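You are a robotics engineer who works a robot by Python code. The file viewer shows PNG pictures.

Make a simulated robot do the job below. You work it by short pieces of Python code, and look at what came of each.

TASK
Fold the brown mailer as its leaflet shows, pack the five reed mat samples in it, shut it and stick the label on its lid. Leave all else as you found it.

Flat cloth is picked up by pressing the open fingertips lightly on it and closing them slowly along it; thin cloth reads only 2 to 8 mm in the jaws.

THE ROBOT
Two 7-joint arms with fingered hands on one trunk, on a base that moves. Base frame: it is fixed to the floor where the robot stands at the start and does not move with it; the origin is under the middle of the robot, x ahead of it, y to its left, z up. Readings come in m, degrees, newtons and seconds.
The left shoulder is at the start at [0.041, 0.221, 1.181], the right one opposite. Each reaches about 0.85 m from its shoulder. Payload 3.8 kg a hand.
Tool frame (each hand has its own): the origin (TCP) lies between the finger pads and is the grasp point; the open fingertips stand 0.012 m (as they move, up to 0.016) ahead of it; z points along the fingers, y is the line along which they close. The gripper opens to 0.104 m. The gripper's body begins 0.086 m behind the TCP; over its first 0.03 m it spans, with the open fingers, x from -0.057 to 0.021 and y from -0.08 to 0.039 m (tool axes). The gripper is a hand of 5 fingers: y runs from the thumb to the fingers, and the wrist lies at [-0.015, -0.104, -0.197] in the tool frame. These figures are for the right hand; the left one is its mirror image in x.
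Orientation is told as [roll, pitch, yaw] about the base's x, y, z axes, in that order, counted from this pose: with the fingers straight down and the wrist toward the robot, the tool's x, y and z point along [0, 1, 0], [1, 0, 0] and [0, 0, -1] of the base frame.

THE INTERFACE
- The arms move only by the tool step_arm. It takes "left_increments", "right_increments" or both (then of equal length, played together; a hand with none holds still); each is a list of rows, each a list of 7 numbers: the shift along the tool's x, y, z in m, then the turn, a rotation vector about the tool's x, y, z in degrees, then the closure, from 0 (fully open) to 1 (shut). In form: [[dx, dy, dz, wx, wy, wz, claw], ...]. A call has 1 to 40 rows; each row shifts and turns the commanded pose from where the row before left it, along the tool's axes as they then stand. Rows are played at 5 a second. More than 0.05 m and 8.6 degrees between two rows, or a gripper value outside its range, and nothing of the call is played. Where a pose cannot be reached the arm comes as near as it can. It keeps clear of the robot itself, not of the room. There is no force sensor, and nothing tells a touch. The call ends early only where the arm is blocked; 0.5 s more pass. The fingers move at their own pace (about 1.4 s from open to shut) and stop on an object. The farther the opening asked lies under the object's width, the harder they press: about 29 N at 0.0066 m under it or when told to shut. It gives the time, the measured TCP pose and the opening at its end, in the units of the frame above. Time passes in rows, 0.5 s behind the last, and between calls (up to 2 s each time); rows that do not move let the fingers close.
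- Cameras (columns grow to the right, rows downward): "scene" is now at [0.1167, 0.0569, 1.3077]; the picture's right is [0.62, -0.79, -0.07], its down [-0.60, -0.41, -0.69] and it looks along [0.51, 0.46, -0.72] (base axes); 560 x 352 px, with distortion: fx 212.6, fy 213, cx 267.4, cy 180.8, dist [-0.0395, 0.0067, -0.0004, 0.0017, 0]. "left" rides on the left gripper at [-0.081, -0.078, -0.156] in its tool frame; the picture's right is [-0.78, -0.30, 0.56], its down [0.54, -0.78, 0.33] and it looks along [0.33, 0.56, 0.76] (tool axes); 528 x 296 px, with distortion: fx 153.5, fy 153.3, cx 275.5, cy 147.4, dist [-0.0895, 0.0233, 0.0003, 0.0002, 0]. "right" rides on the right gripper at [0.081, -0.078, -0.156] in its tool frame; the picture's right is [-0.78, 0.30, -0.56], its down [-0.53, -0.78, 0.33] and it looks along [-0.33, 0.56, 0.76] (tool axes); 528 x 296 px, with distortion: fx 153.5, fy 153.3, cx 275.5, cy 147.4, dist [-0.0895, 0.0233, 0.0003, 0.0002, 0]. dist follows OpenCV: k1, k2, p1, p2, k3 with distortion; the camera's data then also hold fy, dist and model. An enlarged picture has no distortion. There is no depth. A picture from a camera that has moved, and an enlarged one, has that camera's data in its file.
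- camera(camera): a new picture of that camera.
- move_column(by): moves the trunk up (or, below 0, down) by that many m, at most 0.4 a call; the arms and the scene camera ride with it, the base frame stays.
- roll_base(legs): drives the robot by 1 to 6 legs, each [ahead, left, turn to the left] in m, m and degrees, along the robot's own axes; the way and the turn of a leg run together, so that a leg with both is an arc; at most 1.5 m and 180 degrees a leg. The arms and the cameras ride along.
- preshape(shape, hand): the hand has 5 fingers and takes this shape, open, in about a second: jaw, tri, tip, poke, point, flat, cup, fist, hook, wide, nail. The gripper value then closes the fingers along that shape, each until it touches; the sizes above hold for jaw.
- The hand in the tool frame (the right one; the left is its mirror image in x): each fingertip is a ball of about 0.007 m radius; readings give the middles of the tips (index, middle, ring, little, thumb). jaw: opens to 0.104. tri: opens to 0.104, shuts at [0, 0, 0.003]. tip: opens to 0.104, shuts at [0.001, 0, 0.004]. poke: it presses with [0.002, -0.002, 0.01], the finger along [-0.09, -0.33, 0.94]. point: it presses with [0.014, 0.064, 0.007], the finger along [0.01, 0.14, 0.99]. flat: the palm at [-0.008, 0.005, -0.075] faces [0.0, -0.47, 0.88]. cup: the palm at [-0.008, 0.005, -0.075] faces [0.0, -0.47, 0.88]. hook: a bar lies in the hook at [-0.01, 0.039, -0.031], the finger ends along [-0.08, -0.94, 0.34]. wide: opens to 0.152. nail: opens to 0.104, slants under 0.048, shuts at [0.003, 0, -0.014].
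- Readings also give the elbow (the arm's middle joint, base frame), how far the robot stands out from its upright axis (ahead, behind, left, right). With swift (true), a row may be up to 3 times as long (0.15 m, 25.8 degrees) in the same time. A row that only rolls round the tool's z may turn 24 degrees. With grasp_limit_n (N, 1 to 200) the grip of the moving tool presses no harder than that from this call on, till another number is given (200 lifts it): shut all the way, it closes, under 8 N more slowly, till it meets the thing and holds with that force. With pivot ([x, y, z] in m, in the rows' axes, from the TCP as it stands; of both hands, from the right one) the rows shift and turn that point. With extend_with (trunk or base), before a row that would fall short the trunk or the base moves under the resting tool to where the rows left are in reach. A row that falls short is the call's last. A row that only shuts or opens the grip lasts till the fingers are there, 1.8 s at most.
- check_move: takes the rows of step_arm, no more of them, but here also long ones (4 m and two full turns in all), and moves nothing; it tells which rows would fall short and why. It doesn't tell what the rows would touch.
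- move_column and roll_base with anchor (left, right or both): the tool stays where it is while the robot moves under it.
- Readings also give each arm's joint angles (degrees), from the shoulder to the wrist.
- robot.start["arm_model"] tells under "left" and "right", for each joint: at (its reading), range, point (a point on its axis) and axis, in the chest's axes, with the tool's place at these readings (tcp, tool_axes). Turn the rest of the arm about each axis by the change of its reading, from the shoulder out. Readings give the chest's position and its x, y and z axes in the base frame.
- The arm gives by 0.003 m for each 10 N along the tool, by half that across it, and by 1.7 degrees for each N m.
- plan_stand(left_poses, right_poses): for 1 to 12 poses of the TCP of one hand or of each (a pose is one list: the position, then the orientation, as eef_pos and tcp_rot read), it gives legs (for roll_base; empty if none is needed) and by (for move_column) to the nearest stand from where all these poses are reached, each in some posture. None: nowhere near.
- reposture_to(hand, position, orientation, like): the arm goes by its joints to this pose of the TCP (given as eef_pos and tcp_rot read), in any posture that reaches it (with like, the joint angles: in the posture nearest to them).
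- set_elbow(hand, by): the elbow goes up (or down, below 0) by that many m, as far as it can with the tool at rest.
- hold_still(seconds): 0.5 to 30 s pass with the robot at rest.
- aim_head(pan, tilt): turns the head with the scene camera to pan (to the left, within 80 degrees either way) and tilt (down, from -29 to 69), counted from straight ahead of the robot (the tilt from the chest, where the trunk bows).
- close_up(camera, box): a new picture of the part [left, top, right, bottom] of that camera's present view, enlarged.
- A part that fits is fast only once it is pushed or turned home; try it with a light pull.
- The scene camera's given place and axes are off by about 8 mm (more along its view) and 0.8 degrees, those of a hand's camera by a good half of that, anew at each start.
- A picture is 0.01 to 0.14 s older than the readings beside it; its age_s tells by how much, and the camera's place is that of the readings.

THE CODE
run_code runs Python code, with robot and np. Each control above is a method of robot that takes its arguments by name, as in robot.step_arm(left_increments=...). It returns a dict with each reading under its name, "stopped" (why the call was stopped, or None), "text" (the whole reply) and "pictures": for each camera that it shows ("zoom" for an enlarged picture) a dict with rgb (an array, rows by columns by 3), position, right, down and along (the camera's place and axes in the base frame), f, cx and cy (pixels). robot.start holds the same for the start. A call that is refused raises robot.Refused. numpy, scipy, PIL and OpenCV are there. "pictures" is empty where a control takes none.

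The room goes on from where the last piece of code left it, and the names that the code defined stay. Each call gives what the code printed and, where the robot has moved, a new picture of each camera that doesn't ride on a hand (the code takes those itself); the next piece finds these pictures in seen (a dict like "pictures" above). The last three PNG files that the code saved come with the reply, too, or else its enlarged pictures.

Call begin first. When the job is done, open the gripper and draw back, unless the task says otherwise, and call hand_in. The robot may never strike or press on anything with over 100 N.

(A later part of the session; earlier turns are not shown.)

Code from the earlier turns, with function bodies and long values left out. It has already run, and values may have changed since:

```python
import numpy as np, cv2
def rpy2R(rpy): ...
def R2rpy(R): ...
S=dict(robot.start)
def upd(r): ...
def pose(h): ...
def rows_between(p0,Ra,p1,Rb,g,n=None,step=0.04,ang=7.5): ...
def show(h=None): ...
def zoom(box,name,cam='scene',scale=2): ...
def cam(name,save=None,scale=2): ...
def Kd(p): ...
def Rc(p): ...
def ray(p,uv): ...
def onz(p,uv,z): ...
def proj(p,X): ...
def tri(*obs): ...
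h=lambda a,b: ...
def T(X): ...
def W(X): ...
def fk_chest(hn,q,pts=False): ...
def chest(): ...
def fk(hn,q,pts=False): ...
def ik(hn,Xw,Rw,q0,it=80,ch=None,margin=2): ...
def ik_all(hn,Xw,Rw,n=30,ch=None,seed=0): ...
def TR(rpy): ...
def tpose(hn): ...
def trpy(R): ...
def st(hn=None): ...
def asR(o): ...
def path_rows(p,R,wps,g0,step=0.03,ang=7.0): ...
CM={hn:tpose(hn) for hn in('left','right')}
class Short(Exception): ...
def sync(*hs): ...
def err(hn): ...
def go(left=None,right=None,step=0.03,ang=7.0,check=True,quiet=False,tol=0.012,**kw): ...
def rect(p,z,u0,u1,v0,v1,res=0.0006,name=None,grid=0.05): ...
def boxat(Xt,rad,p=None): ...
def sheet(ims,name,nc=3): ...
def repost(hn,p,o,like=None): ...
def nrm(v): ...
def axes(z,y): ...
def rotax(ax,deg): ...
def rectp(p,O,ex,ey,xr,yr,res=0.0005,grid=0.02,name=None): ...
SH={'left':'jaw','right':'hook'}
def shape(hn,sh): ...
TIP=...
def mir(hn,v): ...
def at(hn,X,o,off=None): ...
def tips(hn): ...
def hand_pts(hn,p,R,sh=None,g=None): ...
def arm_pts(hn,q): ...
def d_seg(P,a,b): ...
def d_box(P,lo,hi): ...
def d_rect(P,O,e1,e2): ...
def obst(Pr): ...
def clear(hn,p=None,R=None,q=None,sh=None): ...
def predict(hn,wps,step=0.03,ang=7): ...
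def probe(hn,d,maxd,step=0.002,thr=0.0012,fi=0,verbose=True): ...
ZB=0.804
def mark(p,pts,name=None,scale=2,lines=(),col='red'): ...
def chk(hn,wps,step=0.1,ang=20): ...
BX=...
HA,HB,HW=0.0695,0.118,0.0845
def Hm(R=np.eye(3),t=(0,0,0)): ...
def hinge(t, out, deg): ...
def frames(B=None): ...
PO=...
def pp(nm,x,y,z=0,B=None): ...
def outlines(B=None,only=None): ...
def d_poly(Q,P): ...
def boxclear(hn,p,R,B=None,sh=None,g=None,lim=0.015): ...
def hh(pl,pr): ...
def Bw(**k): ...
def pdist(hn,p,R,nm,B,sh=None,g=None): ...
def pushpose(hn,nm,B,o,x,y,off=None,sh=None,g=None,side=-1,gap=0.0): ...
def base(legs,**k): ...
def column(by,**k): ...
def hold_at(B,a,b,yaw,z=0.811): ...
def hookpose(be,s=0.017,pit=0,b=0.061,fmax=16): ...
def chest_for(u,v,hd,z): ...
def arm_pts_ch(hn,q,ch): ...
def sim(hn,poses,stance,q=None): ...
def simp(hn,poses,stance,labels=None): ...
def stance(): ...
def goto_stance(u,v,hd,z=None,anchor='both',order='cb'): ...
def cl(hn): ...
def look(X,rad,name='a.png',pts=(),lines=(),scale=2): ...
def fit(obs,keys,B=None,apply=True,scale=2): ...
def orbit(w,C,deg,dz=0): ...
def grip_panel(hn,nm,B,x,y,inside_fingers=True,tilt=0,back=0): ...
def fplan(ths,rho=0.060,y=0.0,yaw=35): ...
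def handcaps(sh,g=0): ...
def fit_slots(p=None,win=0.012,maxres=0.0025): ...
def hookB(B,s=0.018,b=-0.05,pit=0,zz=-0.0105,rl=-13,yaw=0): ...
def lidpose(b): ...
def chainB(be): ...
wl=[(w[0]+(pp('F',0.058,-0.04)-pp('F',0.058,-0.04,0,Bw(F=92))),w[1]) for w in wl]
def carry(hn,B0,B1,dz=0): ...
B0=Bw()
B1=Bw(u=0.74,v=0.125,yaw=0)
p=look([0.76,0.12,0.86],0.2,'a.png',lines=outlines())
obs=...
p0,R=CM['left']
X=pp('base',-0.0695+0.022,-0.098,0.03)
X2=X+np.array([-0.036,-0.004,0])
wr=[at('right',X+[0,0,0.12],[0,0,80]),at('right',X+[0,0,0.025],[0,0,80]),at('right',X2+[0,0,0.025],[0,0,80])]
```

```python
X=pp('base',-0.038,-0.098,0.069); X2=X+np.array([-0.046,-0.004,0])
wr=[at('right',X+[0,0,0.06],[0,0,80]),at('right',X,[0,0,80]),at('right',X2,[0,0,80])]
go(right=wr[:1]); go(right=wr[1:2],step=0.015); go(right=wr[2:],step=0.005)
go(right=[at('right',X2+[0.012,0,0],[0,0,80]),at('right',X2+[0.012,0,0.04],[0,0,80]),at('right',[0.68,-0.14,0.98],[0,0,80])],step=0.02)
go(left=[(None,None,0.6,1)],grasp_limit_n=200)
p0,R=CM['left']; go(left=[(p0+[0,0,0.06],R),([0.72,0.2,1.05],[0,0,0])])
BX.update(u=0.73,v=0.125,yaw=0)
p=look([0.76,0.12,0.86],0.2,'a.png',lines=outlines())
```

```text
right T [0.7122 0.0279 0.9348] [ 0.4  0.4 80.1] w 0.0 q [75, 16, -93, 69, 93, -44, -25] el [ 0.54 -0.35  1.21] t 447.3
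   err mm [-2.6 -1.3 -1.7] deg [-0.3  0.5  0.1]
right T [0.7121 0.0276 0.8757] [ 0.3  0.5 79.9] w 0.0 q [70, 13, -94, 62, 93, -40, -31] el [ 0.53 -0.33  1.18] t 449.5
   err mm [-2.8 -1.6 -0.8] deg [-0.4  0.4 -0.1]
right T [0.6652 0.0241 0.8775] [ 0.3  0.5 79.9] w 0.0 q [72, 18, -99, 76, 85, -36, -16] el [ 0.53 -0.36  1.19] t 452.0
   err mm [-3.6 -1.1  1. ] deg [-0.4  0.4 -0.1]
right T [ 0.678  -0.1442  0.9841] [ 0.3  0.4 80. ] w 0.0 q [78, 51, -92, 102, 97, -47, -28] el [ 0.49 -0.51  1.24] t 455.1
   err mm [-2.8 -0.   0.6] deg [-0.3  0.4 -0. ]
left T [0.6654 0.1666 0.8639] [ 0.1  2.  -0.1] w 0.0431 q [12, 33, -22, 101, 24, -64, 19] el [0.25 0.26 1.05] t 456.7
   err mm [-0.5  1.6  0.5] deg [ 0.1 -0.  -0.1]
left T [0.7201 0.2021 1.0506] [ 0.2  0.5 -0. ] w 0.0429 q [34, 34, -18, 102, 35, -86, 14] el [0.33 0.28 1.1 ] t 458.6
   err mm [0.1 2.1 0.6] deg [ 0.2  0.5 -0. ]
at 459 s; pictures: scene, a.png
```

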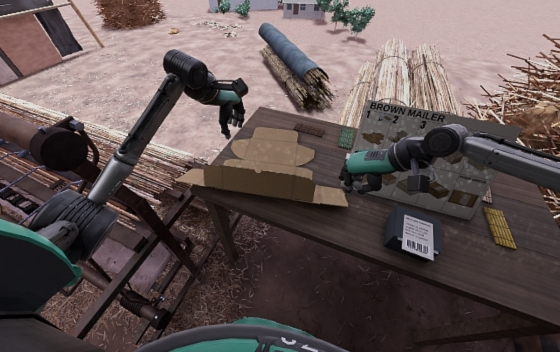

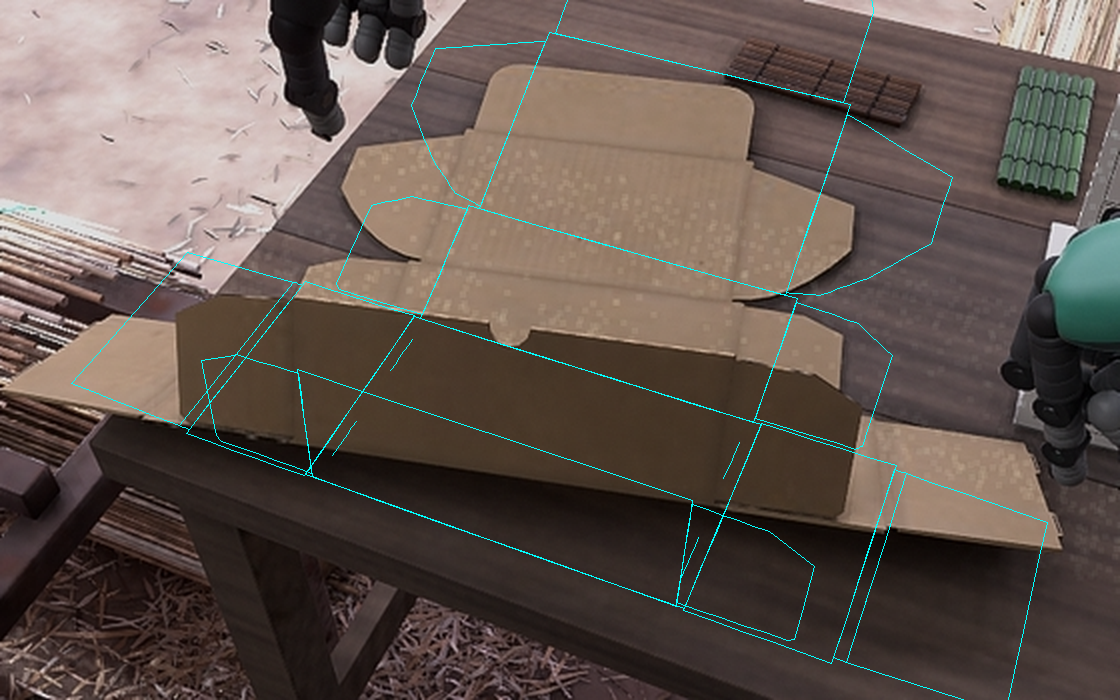

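```python
obs=[(p,'F',HW,0.1134,737,356),(p,'F',HW,-0.1134,293,298),(p,'FL',0.0654,0.066,176,314),(p,'FR',0.0654,-0.066,860,408),(p,'L',0.135,0.1056,465,129),(p,'L',0.135,-0.1056,753,163),
 (p,'DL',0.0745,-0.103,356,149),(p,'DR',0.0745,0.103,854,207),(p,'B',HW,0.1134,408,261),(p,'L',0,-0.1056,732,300),(p,'SR3',0.082,-0.064,1062,548)]
fit(obs,['u','v','z','yaw','B','F','pitch'],Bw(yaw=9,pitch=24,B=24,L=0,Tk=0,z=0.83))
X=pp('Tk',0.03,0.101); print(X)
goto_stance(0.33,-0.10,-8,1.22,anchor=None,order='') 
go(left=[([0.80,0.24,1.05],[0,0,0])]); shape('left','poke')
simp('left',[at('left',[X[0],X[1]+0.02,0.8075],[0,0,0])],(0.32,-0.09,-8,1.22))
```

```text
{'u': 0.7273, 'v': 0.1289, 'z': 0.8312, 'yaw': 12.334, 'B': 30.7708, 'F': 85.7118, 'pitch': 27.5396} rms px 1.2
[1.0093 0.2939 0.8131]
left err [0.1 2.1 0.6] [ 0.2  0.5 -0. ] {}
right err [-2.7  0.3  0.6] [-0.4  0.4 -0. ] {}
left T [0.7201 0.2021 1.0506] [ 0.2  0.5 -0. ] w 0.0429 q [34, 34, -18, 102, 35, -86, 14] el [0.33 0.28 1.1 ] t 458.6
right T [ 0.6781 -0.1439  0.9841] [ 0.3  0.5 80. ] w 0.0 q [79, 51, -92, 102, 96, -47, -28] el [ 0.48 -0.51  1.24] t 458.6
left T [0.8001 0.24   1.0501] [ 0.3  0.3 -0.1] w 0.0429 q [49, 28, -21, 77, 35, -78, 4] el [0.39 0.26 1.13] t 459.9
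   err mm [0.1 0.  0.1] deg [ 0.3  0.3 -0.1]
   l 0 [46, 35, -12, 44, 41, -50, -12] e0.000 post 0.115
at 462 s; pictures: scene
```

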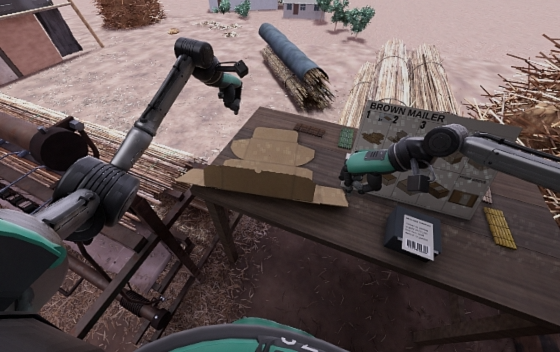

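```python
BX.update(B=27.5)
go(left=[([0.78,0.27,1.07],[0,0,10])])
print(cl('left'))
goto_stance(0.32,-0.09,-8,1.22,anchor='right',order='bc'); sync()
upd(robot.aim_head(pan=25,tilt=45))
X=pp('Tk',0.03,0.101); print(X)
wl=[at('left',[X[0]-0.003,X[1]+0.022,0.88],[0,0,0]),at('left',[X[0]-0.003,X[1]+0.022,0.8075],[0,0,0]),at('left',[X[0]+0.02,X[1]-0.06,0.8075],[0,0,0])]
print(chk('left',wl));predict('left',wl); print([boxclear('left',*w) for w in wl[:2]])
go(left=wl[:1])
look(X,0.1,'a.png',pts=[tips('left')[0],[X[0]-0.003,X[1]+0.022,0.8]],lines=outlines())
```

```text
left T [0.7793 0.2704 1.0704] [ 0.2 -0.1  9.8] w 0.0001 q [47, 32, -18, 83, 32, -83, 13] el [0.38 0.28 1.13] t 462.6
   err mm [-0.7  0.4  0.4] deg [ 0.2 -0.1 -0.2]
{}
base None [ 0.313 -0.093  0.   ] -7.7
col None [ 0.309 -0.09   1.219] [-0.29, 0.166]
left err [ 192.5 -144.8  -68.4] [  0.3   0.  -16.3] {}
right err [-2.3 -2.1  1.8] [-0.2  0.4 -0.1] {}
left T [0.9725 0.1252 1.0016] [ 0.3  0.  -6.3] w 0.0001 q [46, 30, -14, 87, 29, -86, 12] el [0.59 0.23 1.04] t 469.6
right T [ 0.6785 -0.1463  0.9853] [ 0.4  0.3 79.9] w 0.0 q [88, 47, -89, 119, 96, -54, -19] el [ 0.51 -0.53  1.19] t 469.6
[1.0097 0.294  0.7989]
every row is in reach
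left q [ 47.  27. -11.  46.  29. -52.  -4.] emax 0.0000 elbow [0.6  0.22 1.04] {'roller': 0.112, 'post': 0.102, 'frame': 0.141, 'leaflet': 0.159, 'disp': 0.431, 'table': 0.0}
[{}, {'Tk': (12, (-5, 4, 3))}]
left T [0.9993 0.3169 0.8835] [-0.1  0.1  0. ] w 0.0001 q [44, 37, -5, 57, 37, -62, -9] el [0.57 0.27 1.06] t 473.0
   err mm [-3.4 -0.7  0. ] deg [-0.1  0.1  0. ]
at 473 s; pictures: scene, a.png
```

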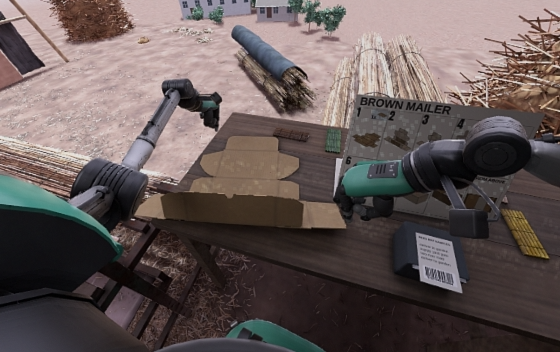

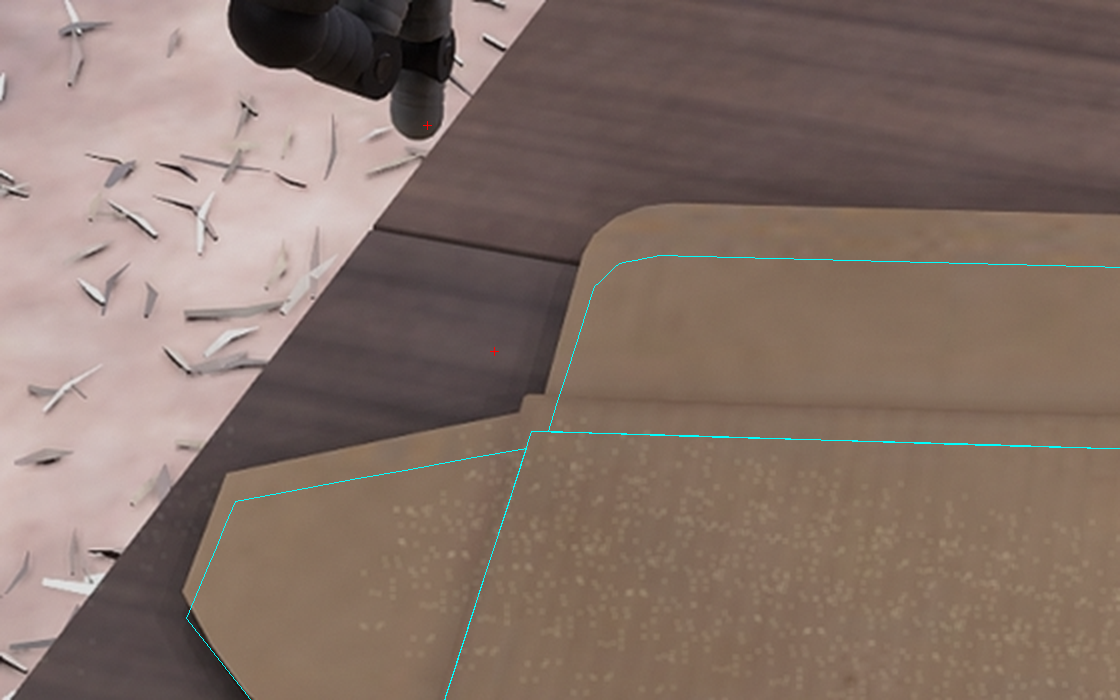

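```python
wl=[at('left',[X[0]+0.003,X[1]+0.024,0.809],[0,0,0]),at('left',[X[0]+0.025,X[1]-0.062,0.809],[0,0,0])]
go(left=wl[:1],step=0.012); go(left=wl[1:],step=0.008)
go(left=[at('left',[X[0]+0.025,X[1]-0.04,0.82],[0,0,0]),at('left',[1.0,0.26,0.95],[0,0,0]),at('left',[0.98,0.24,1.05],[0,0,0])])
BX.update(yaw=0,v=0.125,u=0.73,B=30.7)
p=look([0.82,0.12,0.86],0.2,'a.png',lines=outlines())
```

```text
left T [1.007  0.3194 0.8102] [-0.1  0.1  0.1] w 0.0001 q [46, 33, -6, 41, 37, -51, -16] el [0.59 0.25 1.05] t 474.6
   err mm [-1.7 -0.1 -2.3] deg [-0.1  0.1  0.1]
left T [1.0285 0.2321 0.8115] [0.  0.1 0.1] w 0.0001 q [48, 26, -10, 44, 28, -52, -4] el [0.6  0.22 1.05] t 477.4
   err mm [-2.1 -1.4 -1. ] deg [-0.   0.1  0.1]
left T [0.9746 0.241  1.055 ] [0.  0.  0.1] w 0.0001 q [51, 37, -6, 81, 33, -90, 6] el [0.59 0.27 1.08] t 479.9
   err mm [-1.4 -0.5  1.5] deg [0.  0.  0.1]
at 480 s; pictures: scene, a.png
```

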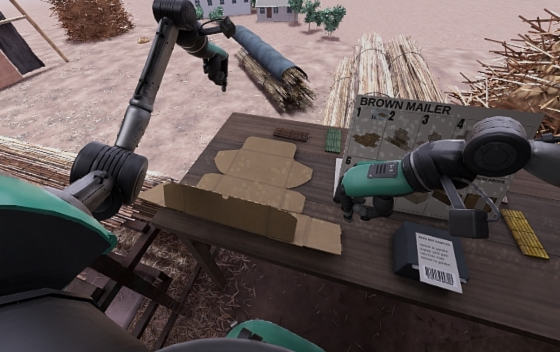

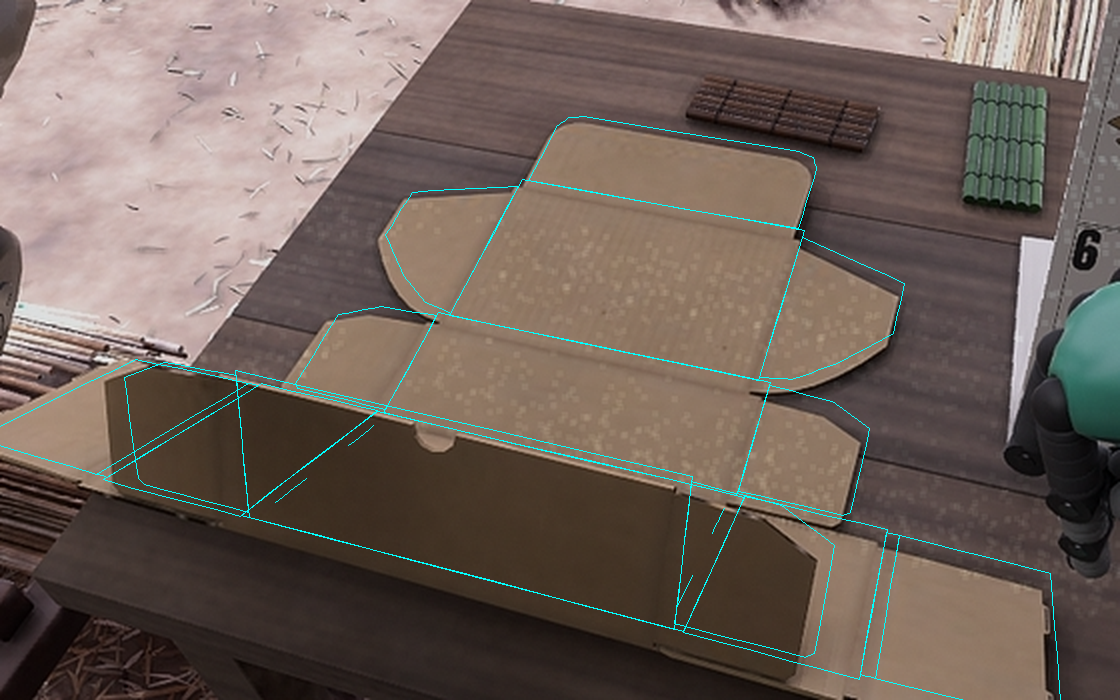

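```python
obs=[(p,'F',HW,0.1134,677,488),(p,'FL',0.0654,0.066,104,381),(p,'FR',0.0654,-0.066,818,560),(p,'L',0.135,0.1056,519,187),(p,'L',0.135,-0.1056,797,239),
 (p,'DL',0.0745,-0.103,405,199),(p,'DR',0.0745,0.103,899,295),(p,'B',HW,0.1134,425,322),(p,'L',0,-0.1056,751,392),(p,'SR3',0.082,0.064,1042,589)]
fit(obs,['u','v','z','yaw','B','F','pitch','L'])
Xb=pp('base',HA,0); BX.update(u=Xb[0]-HA,v=Xb[1],z=ZB,pitch=0,B=25,L=0,Tk=5); print(BX)
shape('right','jaw'); go(right=[(None,None,0.5,1)],quiet=True); sync()
def hold2(B,a,b,yaw,z=0.811,pit=-1.2):
    X=pp('base',a,b,0,B); X[2]=z; return (X,asR([0,pit,yaw+B['yaw']]))
wr=[hold2(BX,0.005,-0.238,80,0.93),hold2(BX,0.005,-0.238,80,0.865),hold2(BX,0.0,-0.238,80,0.812)]
print(chk('right',wr));predict('right',wr)
go(right=wr[:2]); go(right=wr[2:],step=0.008)
fit_slots(win=0.02)
shape('left','hook')
p=look([0.88,0.10,0.88],0.2,'a.png',lines=outlines())
```

```text
{'u': 0.7193, 'v': 0.1296, 'z': 0.8354, 'yaw': -0.5921, 'B': 28.2182, 'F': 87.5879, 'pitch': 27.4286, 'L': 2.1687} rms px 1.4
{'u': np.float64(0.7115157944822569), 'v': np.float64(0.1289205884278944), 'z': 0.804, 'yaw': -0.5921365206480734, 'F': 87.58794247370025, 'B': 25, 'L': 0, 'Tk': 5, 'FL': 0.15310568002032537, 'FR': 0.76036145037321, 'BL': 0, 'BR': 0, 'DL': 0, 'DR': 0, 'SL': 0, 'SR': 0, 'SL2': 0, 'SR2': 0, 'SL3': 0, 'SR3': 0, 'roll': 0, 'pitch': 0}
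every row is in reach
right q [ 72.  33. -99.  99.  85. -37. -27.] emax 0.0000 elbow [ 0.54 -0.48  1.11] {'roller': 0.555, 'post': 0.54, 'frame': 0.52, 'leaflet': 0.067, 'disp': 0.082, 'table': -0.001}
right T [ 0.7121 -0.1094  0.8645] [ 0.1 -1.  79.5] w 0.0516 q [76, 35, -96, 104, 87, -42, -24] el [ 0.54 -0.49  1.14] t 484.1
   err mm [-2.  -0.3 -0.5] deg [-0.2  0.1  0.1]
right T [ 0.7069 -0.1092  0.8161] [ 0.  -0.8 79.4] w 0.052 q [72, 33, -98, 99, 84, -38, -27] el [ 0.54 -0.48  1.11] t 485.8
   err mm [-2.1 -0.1  4.1] deg [-0.4  0.1 -0. ]
slots 2 u,v,yaw [0.7098 0.131 ] -0.94 res mm 0.5
at 487 s; pictures: scene, a.png
```

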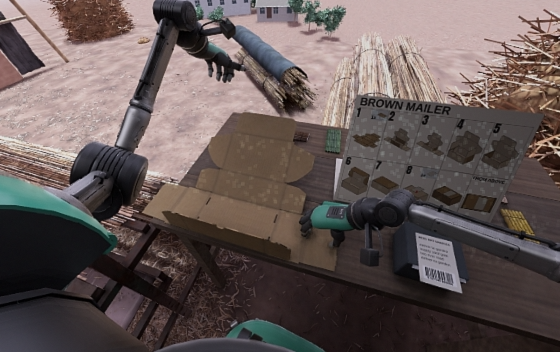

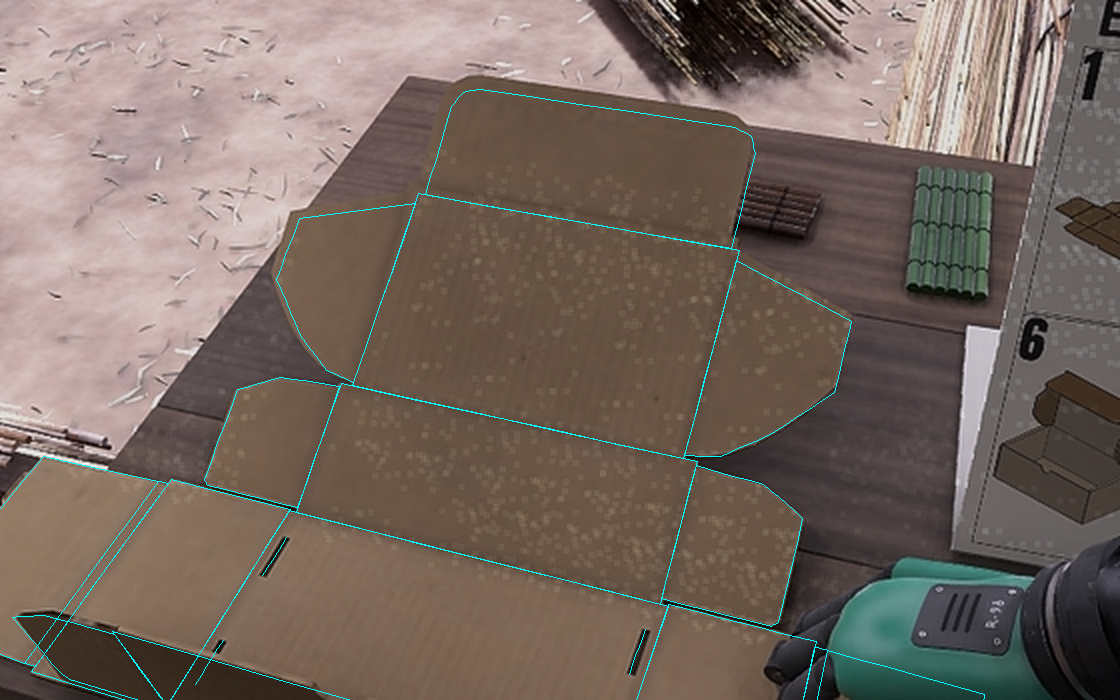

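```python
BX.update(B=25,L=2.5,Tk=7)
def chainB(be):
    f=np.clip((be-25)/30,0,1); return Bw(B=be,L=2.5+15*f,Tk=7+2*f)
B=chainB(25)
wa=hookB(B,s=-0.022,zz=0.05); wb=hookB(B,s=-0.022,zz=-0.017); wc=hookB(B,s=0.016,zz=-0.015)
go(left=[wa]); go(left=[wb,wc],step=0.012)
go(left=[lidpose(25),lidpose(30)],step=0.01)
look(pp('Tk',0.06,-0.02,0,B),0.09,'a.png',pts=tips('left'),lines=outlines(chainB(30)))
p,R=CM['right']
wr=[(p+[0,0,0.03],R),hold2(BX,0.0,-0.2,88,0.93),hold2(BX,-0.005,-0.04,88,0.93),hold2(BX,-0.005,-0.04,88,0.835),hold2(BX,-0.005,-0.04,88,0.81)]
print(chk('right',wr));predict('right',wr)
for be in(30,70,80,85,90): print(be,boxclear('right',*wr[-1],chainB(be)))
print([boxclear('right',*w,chainB(30)) for w in wr[:3]],[hh(CM['left'],w) for w in wr])
```

```text
left T [0.9957 0.0847 0.9825] [-10.7  -0.6  -8.3] w 0.0399 q [48, 24, -10, 78, 33, -79, 9] el [0.6  0.21 1.04] t 489.1
   err mm [-0.4 -0.8  0.2] deg [-0.   0.1 -0. ]
left T [1.0029 0.0835 0.9058] [-10.7  -0.7  -8.3] w 0.0399 q [43, 22, -11, 71, 32, -69, 6] el [0.59 0.2  1.02] t 492.4
   err mm [ 1.2 -1.9 -1.4] deg [-0. -0. -0.]
left T [0.9802 0.0853 0.9392] [-9.4 -0.6 -9.6] w 0.0399 q [41, 24, -10, 80, 33, -75, 8] el [0.58 0.21 1.02] t 494.0
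   err mm [-0.9 -1.6  0.5] deg [0.2 0.1 0.1]
every row is in reach
right q [  71.   -3. -100.   71.   86.  -39.  -25.] emax 0.0000 elbow [ 0.58 -0.31  1.1 ] {'roller': 0.373, 'post': 0.353, 'frame': 0.324, 'leaflet': 0.078, 'disp': 0.107, 'table': -0.003}
30 {'base': (-7, (0, -34, 2))}
70 {'base': (-7, (0, -34, 2))}
80 {'base': (-7, (0, -34, 2))}
85 {'base': (-7, (0, -34, 2)), 'L': (10, (-15, -73, -155)), 'DR': (3, (-15, -99, -190))}
90 {'base': (-7, (0, -34, 2)), 'L': (-5, (-15, -73, -155)), 'Tk': (7, (-15, -94, -183)), 'DR': (-15, (-15, -99, -190))}
[{}, {}, {}] [0.2204729611256011, 0.14940634912357703, 0.10397300713508513, 0.13208535985900394, 0.1442552735012504]
at 494 s; pictures: scene, a.png
```

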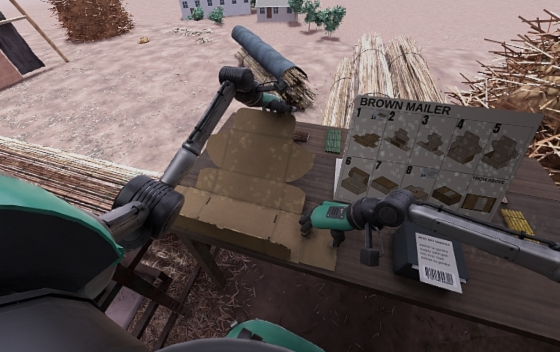

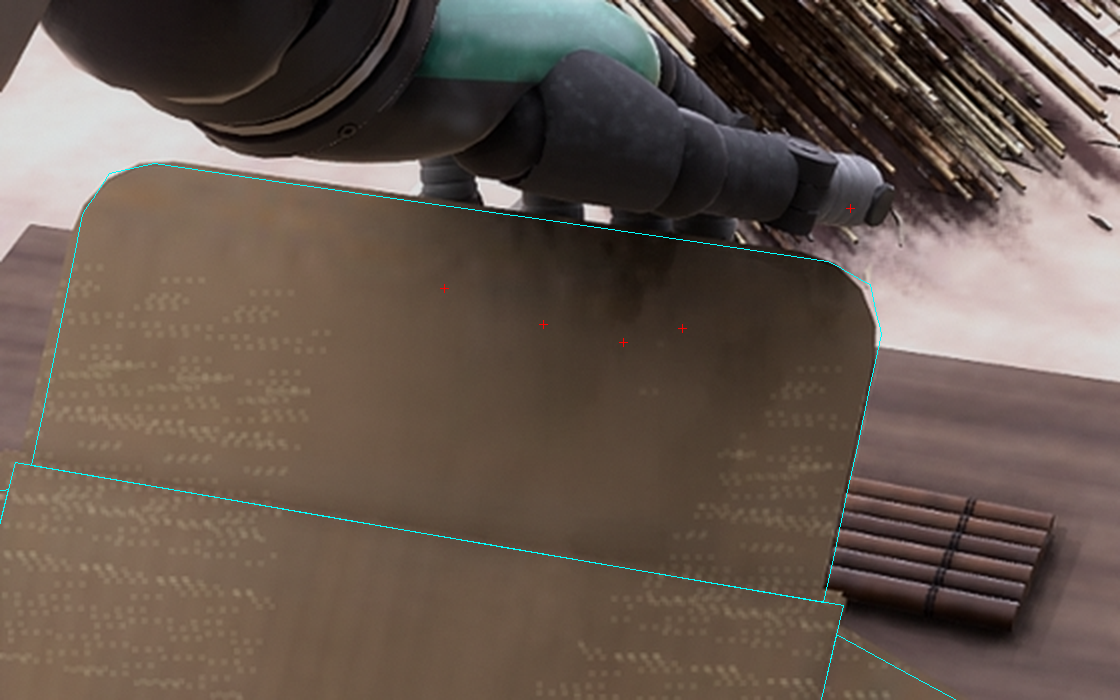

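```python
def hold3(B,a,b,yaw,z,lean):
    X,R=hold2(B,a,b,yaw,z); return X,rotax([0,0,1],B['yaw'])@rotax([0,1,0],-lean)@rotax([0,0,1],-B['yaw'])@R
wr=[(p+[0,0,0.03],R),hold2(BX,0.0,-0.2,88,0.93),hold3(BX,-0.015,-0.04,88,0.93,10),hold3(BX,-0.012,-0.04,88,0.835,10),hold3(BX,-0.012,-0.04,88,0.8095,10)]
print(chk('right',wr));predict('right',wr)
for be in(30,85,90,95,100): print(be,boxclear('right',*wr[-1],chainB(be)))
print(boxclear('right',*wr[-2],chainB(30)),boxclear('right',*wr[-3],chainB(30)))
go(right=wr[:3]); 
p=look([0.74,0.12,0.84],0.16,'b.png',lines=outlines(chainB(30)))
```

```text
every row is in reach
right q [  73.   -1. -105.   81.   65.  -34.   -8.] emax 0.0000 elbow [ 0.59 -0.32  1.11] {'roller': 0.36, 'post': 0.342, 'frame': 0.324, 'leaflet': 0.078, 'disp': 0.107, 'table': -0.004}
30 {'base': (-8, (0, -34, 3))}
85 {'base': (-8, (0, -34, 3))}
90 {'base': (-8, (0, -34, 3))}
95 {'base': (-8, (0, -34, 3)), 'L': (12, (-15, -73, -155)), 'DR': (7, (-15, -94, -183))}
100 {'base': (-8, (0, -34, 3)), 'L': (-4, (-15, -73, -155)), 'Tk': (3, (-15, -89, -176)), 'DR': (-11, (-15, -89, -176))}
{} {}
right T [0.6924 0.0925 0.9294] [-9.7 -1.6 87.3] w 0.0524 q [84, 3, -96, 94, 72, -45, -3] el [ 0.61 -0.34  1.16] t 496.7
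   err mm [-1.8  1.2 -0.6] deg [0.1 0.3 0. ]
at 497 s; pictures: scene, b.png
```

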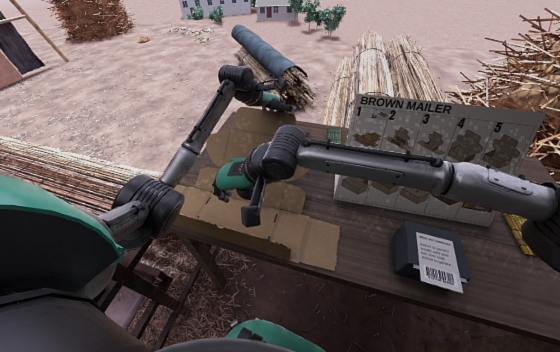

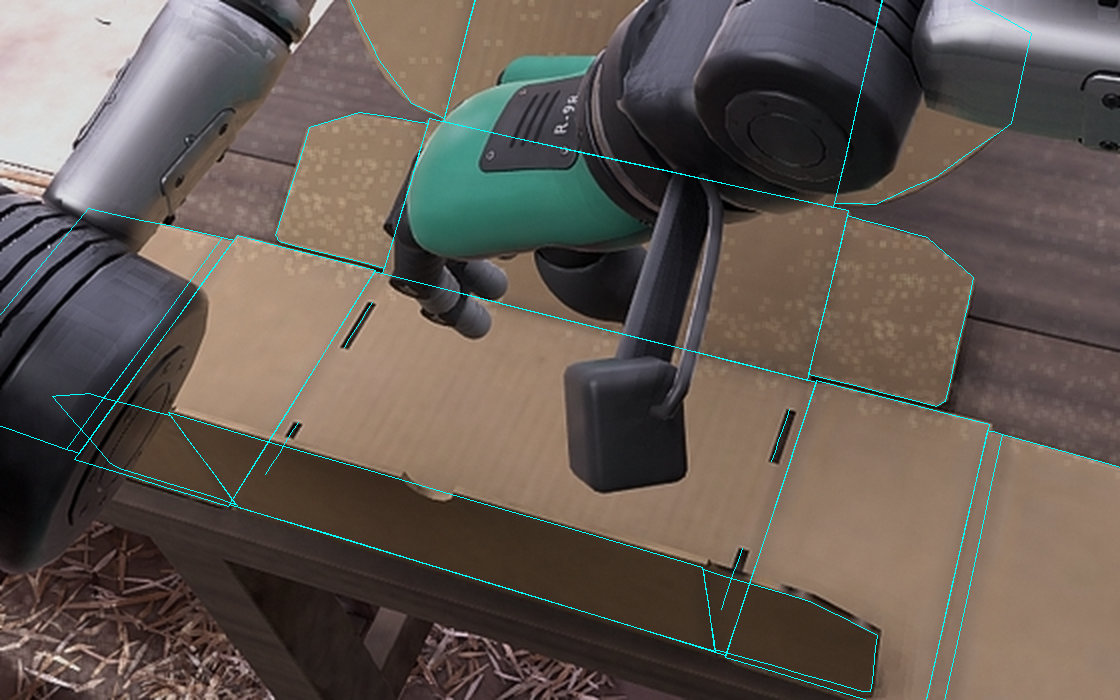

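```python
go(right=wr[3:4],step=0.02); go(right=wr[4:],step=0.005); print(tips('right')[[0,1,4]])
go(left=[lidpose(b) for b in(37,44,51,58,65)],step=0.012); print(cl('left'))
look([0.78,0.10,0.93],0.2,'a.png',pts=tips('left'),lines=outlines(chainB(65)))
PL=[lidpose(b) for b in(65,80,95,105,115)]
stn=(0.21,-0.11,12,1.28); simp('left',PL,stn); simp('right',[CM['right']],stn)
```

```text
right T [0.6946 0.0925 0.8338] [-9.7 -1.6 87.3] w 0.0524 q [76, 0, -103, 85, 66, -37, -6] el [ 0.59 -0.32  1.12] t 498.0
   err mm [-2.6  1.2 -1.2] deg [0.1 0.3 0. ]
right T [0.6933 0.0933 0.815 ] [-9.8 -1.5 87.4] w 0.0528 q [74, -1, -104, 82, 65, -35, -7] el [ 0.59 -0.32  1.11] t 499.7
   err mm [-3.9  2.   5.5] deg [-0.   0.2  0.1]
[[0.6893 0.1263 0.811 ]
 [0.706  0.1263 0.8136]
 [0.6931 0.0583 0.8113]]
left T [0.809  0.0933 1.0522] [  0.1  -5.7 -14.1] w 0.04 q [24, 36, -1, 130, 37, -99, 19] el [0.51 0.28 1.  ] t 504.6
   err mm [-2.5 -1.2 -0.5] deg [-0.2  0.  -0.2]
{}
   l 0 [52, 14, -30, 79, 33, -74, 3] e0.000 roller 0.150
   l 1 [39, 22, -29, 103, 29, -77, 9] e0.000 roller 0.124
   l 2 [26, 30, -28, 122, 23, -76, 15] e0.000 roller 0.128
   l 3 [15, 35, -27, 131, 16, -71, 19] e0.000 roller 0.153
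   l 4 [2, 40, -26, 138, 6, -65, 24] e0.000 roller 0.190
   r 0 [68, 8, -103, 57, 87, -25, -31] e0.000 table 0.157
at 505 s; pictures: scene, a.png
```

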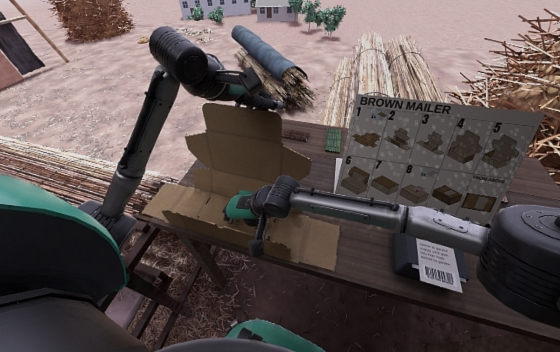

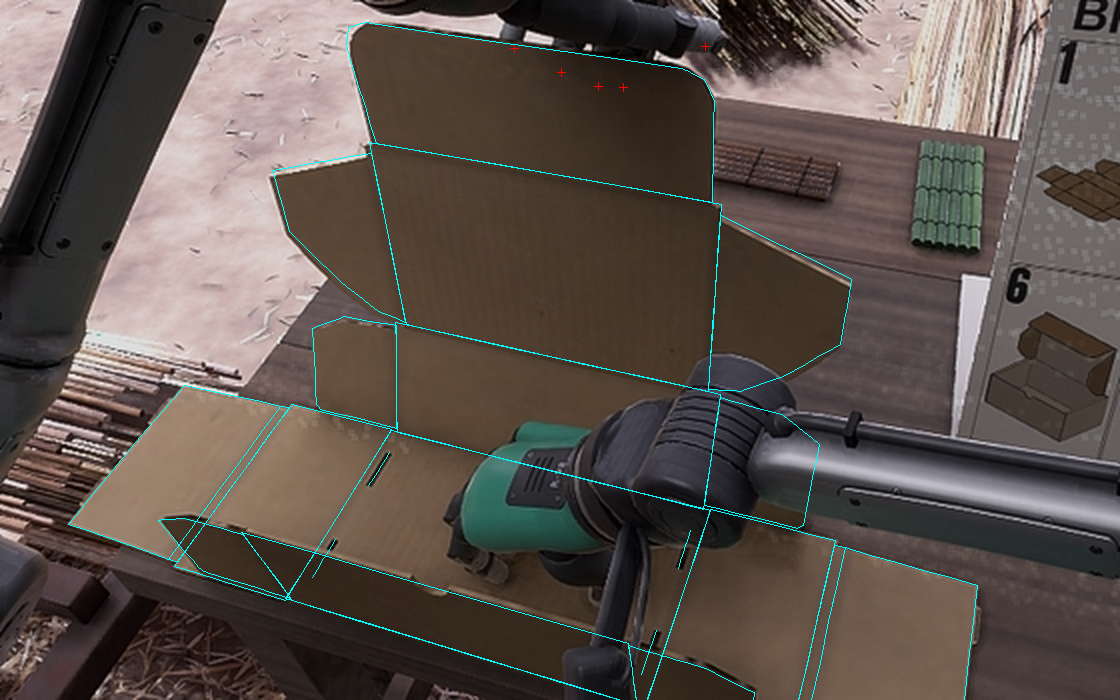

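```python
goto_stance(0.21,-0.11,12,1.28,order='bc')
upd(robot.aim_head(pan=12,tilt=46))
def arm_pts(hn,q): return arm_pts_ch(hn,q,chest())
def arm_pts_ch(hn,q,ch):
    c,C=ch; X,Q,P,A=fk_chest(hn,q,True); P=T(P@C.T+c); A=T(A@C.T); out=[]
    for a,b,r in [(P[1],P[3],0.06),(P[3]-A[3]*0.02,P[3]+A[3]*0.02,0.06),(P[3],P[4],0.045),(P[4],P[5],0.033),(P[5]-A[5]*0.025,P[5]+A[5]*0.025,0.042)]:
        for t in np.linspace(0,1,8): out.append([*(a+(b-a)*t),r])
    return np.array(out)
def armbox(hn,B,q=None,lim=0.03):
    H=arm_pts(hn,S[hn+'_joint angles'] if q is None else q); F=frames(B); o={}
    for k,P in PO.items():
        Q=(H[:,:3]-F[k][:3,3])@F[k][:3,:3]; d=(d_poly(Q,P)-H[:,3]).min()
        if d<lim: o[k]=round(float(d)*1000)
    return o
for be in(85,90,95,100): print(be,armbox('right',chainB(be)),boxclear('right',*tpose('right'),chainB(be)))
go(left=[lidpose(b) for b in(72,79,86,92)],step=0.012); print(cl('left'))
p=look([0.72,0.10,0.92],0.19,'a.png',pts=tips('left'),lines=outlines(chainB(92)))
cam('right','b.png')
```

```text
base None [ 0.211 -0.106  0.   ] 11.2
col None [ 0.192 -0.111  1.281] [-0.351, 0.106]
left err [ 2.7 -1.9 -1.4] [-0.2  0.  -0.2] {}
right err [-1.1  1.5  5.9] [-0.7  0.2  0.1] {'table': 0.002}
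left T [0.8142 0.0927 1.0513] [  0.1  -5.7 -14.1] w 0.04 q [50, 13, -29, 81, 31, -75, 3] el [0.4  0.21 1.11] t 511.9
right T [0.6961 0.0928 0.8154] [-9.8 -0.8 87.4] w 0.0519 q [67, 8, -100, 59, 83, -28, -29] el [ 0.54 -0.28  1.15] t 511.9
85 {'DR': 25} {'base': (-2, (0, -34, 2))}
90 {'L': 25, 'Tk': 28, 'DR': 9} {'base': (-2, (0, -34, 2))}
95 {'L': 15, 'Tk': 18, 'DR': -6} {'base': (-2, (0, -34, 2)), 'L': (8, (-15, -78, -162)), 'Tk': (12, (-15, -83, -169)), 'DR': (5, (-15, -89, -176))}
100 {'L': 8, 'Tk': 8, 'DR': -15} {'base': (-2, (0, -34, 2)), 'L': (-8, (-15, -78, -162)), 'Tk': (-3, (-15, -83, -169)), 'DR': (-13, (-15, -89, -176))}
left T [0.6888 0.0946 1.0435] [  6.3 -12.9 -13.7] w 0.04 q [26, 27, -27, 120, 23, -77, 13] el [0.29 0.26 1.05] t 516.6
   err mm [ 0.6 -2.9 -0.8] deg [-0.1 -0.2  0.1]
{}
at 517 s; pictures: scene, a.png, b.png
```

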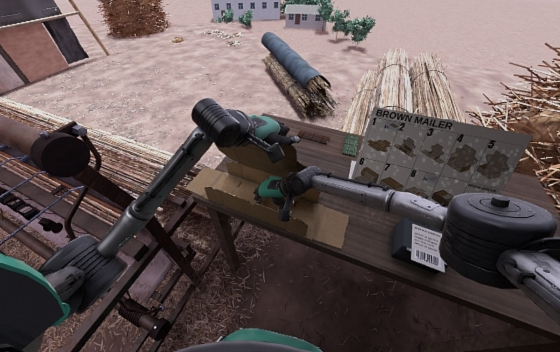

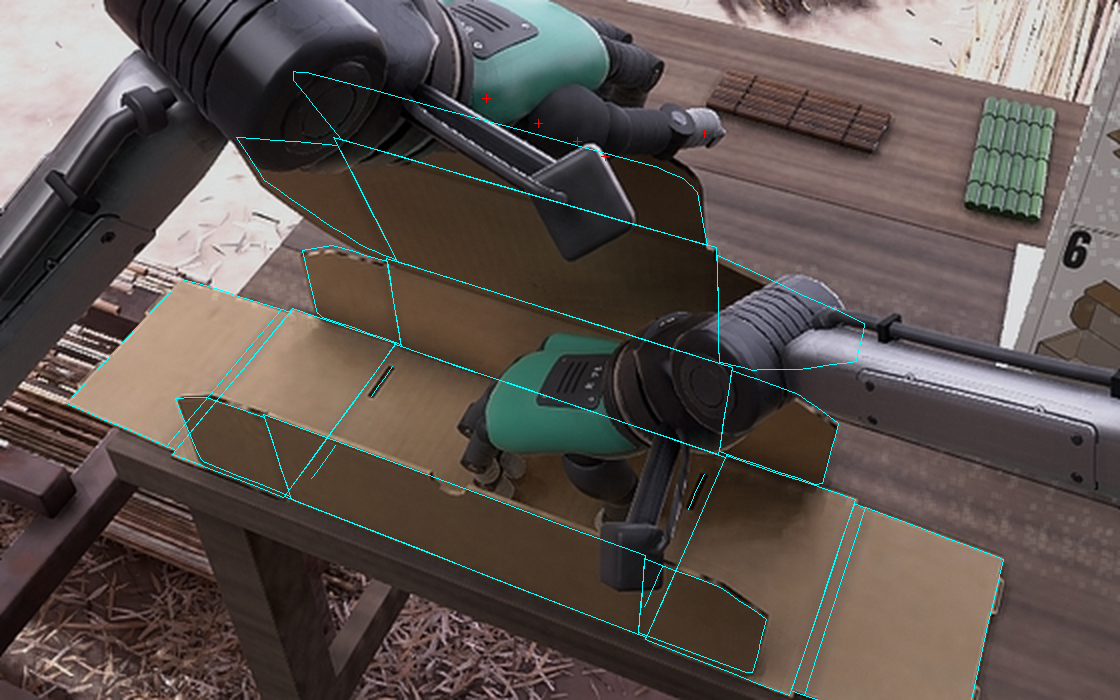

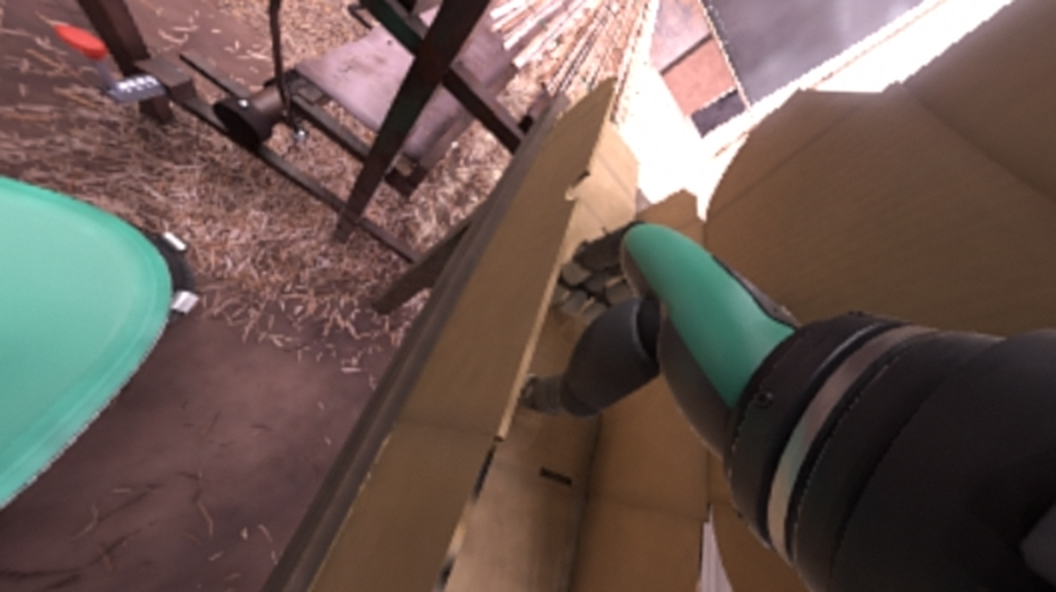

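```python
upd(robot.hold_still(seconds=30))
def chainB(be,L=None): return Bw(B=be,L=np.interp(be,[60,92],[8,18]) if L is None else L,Tk=8)
go(left=[lidpose(b) for b in(86,79,72)],step=0.012)
p=look([0.76,0.10,0.92],0.19,'a.png',pts=tips('left'),lines=outlines(chainB(72)))
cam('right','b.png'); cam('left','c.png')
```

```text
left T [0.7989 0.0929 1.0531] [  0.5  -7.8 -14.4] w 0.04 q [47, 15, -28, 87, 31, -75, 4] el [0.39 0.22 1.1 ] t 549.3
   err mm [-0.5 -1.7 -0.2] deg [ 0.1 -0.2 -0.4]
at 549 s; pictures: scene, a.png, b.png, c.png
```

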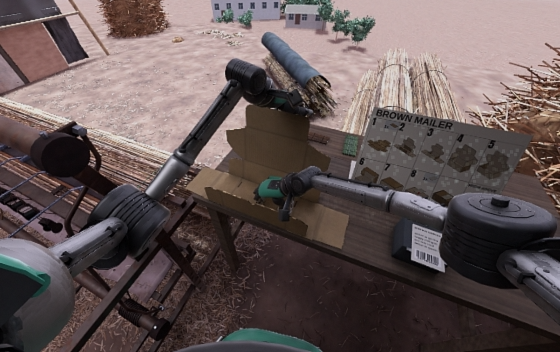

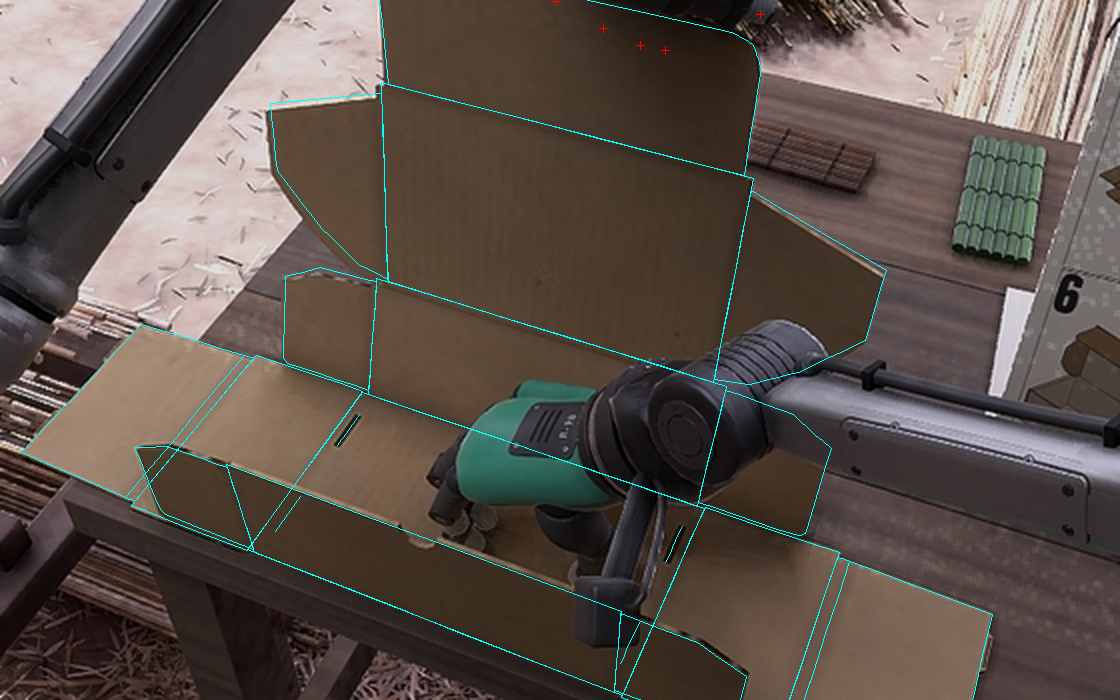

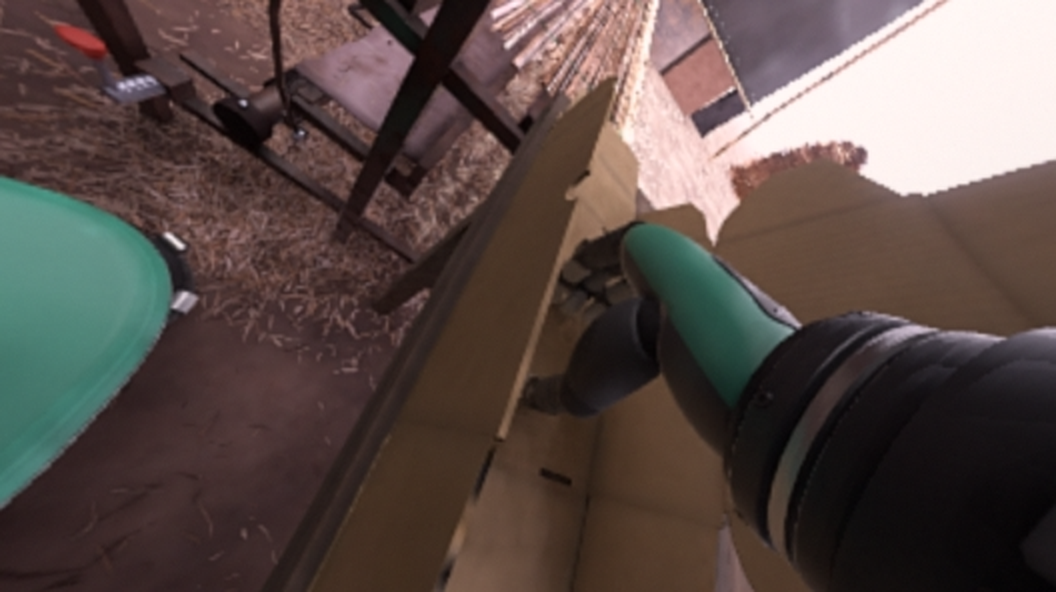

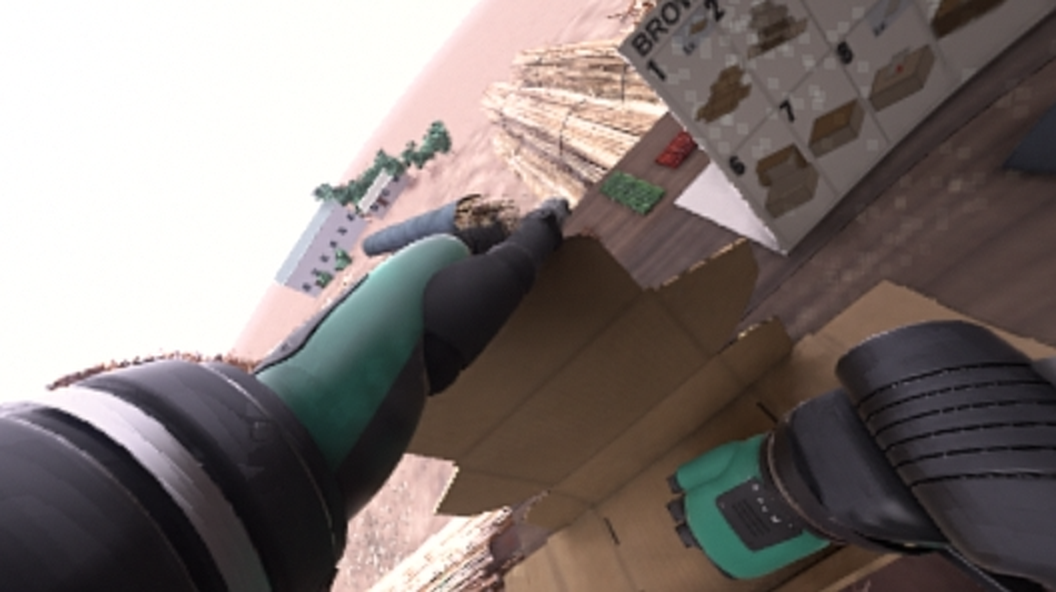

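```python
def pointhold(a,b,z,pit=-25,yaw=88,lean=0):
    X=pp('base',a,b); X[2]=z; R=rotax([0,1,0],-lean)@asR([0,pit,BX['yaw']+yaw]); return at('right',X,R,TIP['point'])
SH['right']='point'
for a,b,pit,yaw,lean in [(-0.04,-0.05,-25,88,0),(-0.04,-0.06,-26,85,0),(-0.04,-0.07,-25,84,5)]:
    w=pointhold(a,b,0.808,pit,yaw,lean); q,e,o=clear('right',*w); print(a,b,q.round(0),round(e,4),{k:float(v) for k,v in o.items() if v<0.08})
    for be in(105,112,118): print('   ',be,boxclear('right',*w,chainB(be)),armbox('right',chainB(be),q))
SH['right']='jaw'
```

```text
-0.04 -0.05 [ 41.  20. -67.  58. 123. -35. -92.] 0.0 {'disp': 0.067, 'table': 0.0}
    105 {'base': (-4, (12, 63, 1)), 'F': (13, (16, 10, -38)), 'FR': (12, (16, -27, -100)), 'SR': (3, (-10, -5, -40))} {}
    112 {'base': (-4, (12, 63, 1)), 'F': (13, (16, 10, -38)), 'L': (14, (-42, 28, -87)), 'BR': (12, (-42, 28, -87)), 'FR': (12, (16, -27, -100)), 'DR': (10, (-42, 28, -87)), 'B': (13, (-42, 28, -87)), 'SR': (3, (-10, -5, -40))} {}
    118 {'base': (-4, (12, 63, 1)), 'F': (13, (16, 10, -38)), 'L': (7, (-42, 28, -87)), 'BR': (3, (-42, 28, -87)), 'FR': (12, (16, -27, -100)), 'DR': (1, (-42, 28, -87)), 'B': (4, (-42, 28, -87)), 'SR': (3, (-10, -5, -40))} {}
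-0.04 -0.06 [ 38.  23. -66.  62. 122. -32. -91.] 0.0 {'disp': 0.057, 'table': 0.0}
    105 {'base': (-4, (12, 63, 1)), 'F': (11, (16, 17, -33)), 'FR': (6, (16, -24, -91)), 'SR': (2, (-10, -5, -40))} {}
    112 {'base': (-4, (12, 63, 1)), 'F': (11, (16, 17, -33)), 'FR': (6, (16, -24, -91)), 'DR': (14, (-42, 28, -87)), 'SR': (2, (-10, -5, -40))} {}
    118 {'base': (-4, (12, 63, 1)), 'F': (11, (16, 17, -33)), 'BR': (8, (-42, 28, -87)), 'FR': (6, (16, -24, -91)), 'DR': (4, (-42, 28, -87)), 'SR': (2, (-10, -5, -40))} {}
-0.04 -0.07 [ 36.  27. -67.  68. 120. -27. -92.] 0.0002 {'disp': 0.057, 'table': 0.0}
    105 {'base': (-4, (12, 63, 1)), 'F': (10, (16, 25, -30)), 'FR': (1, (16, -21, -82)), 'SR': (3, (16, 17, -33))} {}
    112 {'base': (-4, (12, 63, 1)), 'F': (10, (16, 25, -30)), 'FR': (1, (16, -21, -82)), 'SR': (3, (16, 17, -33))} {}
    118 {'base': (-4, (12, 63, 1)), 'F': (10, (16, 25, -30)), 'BR': (15, (-42, 28, -87)), 'FR': (1, (16, -21, -82)), 'DR': (6, (-42, 28, -87)), 'SR': (3, (16, 17, -33))} {}
at 549 s; pictures: none, as the robot has not moved
```

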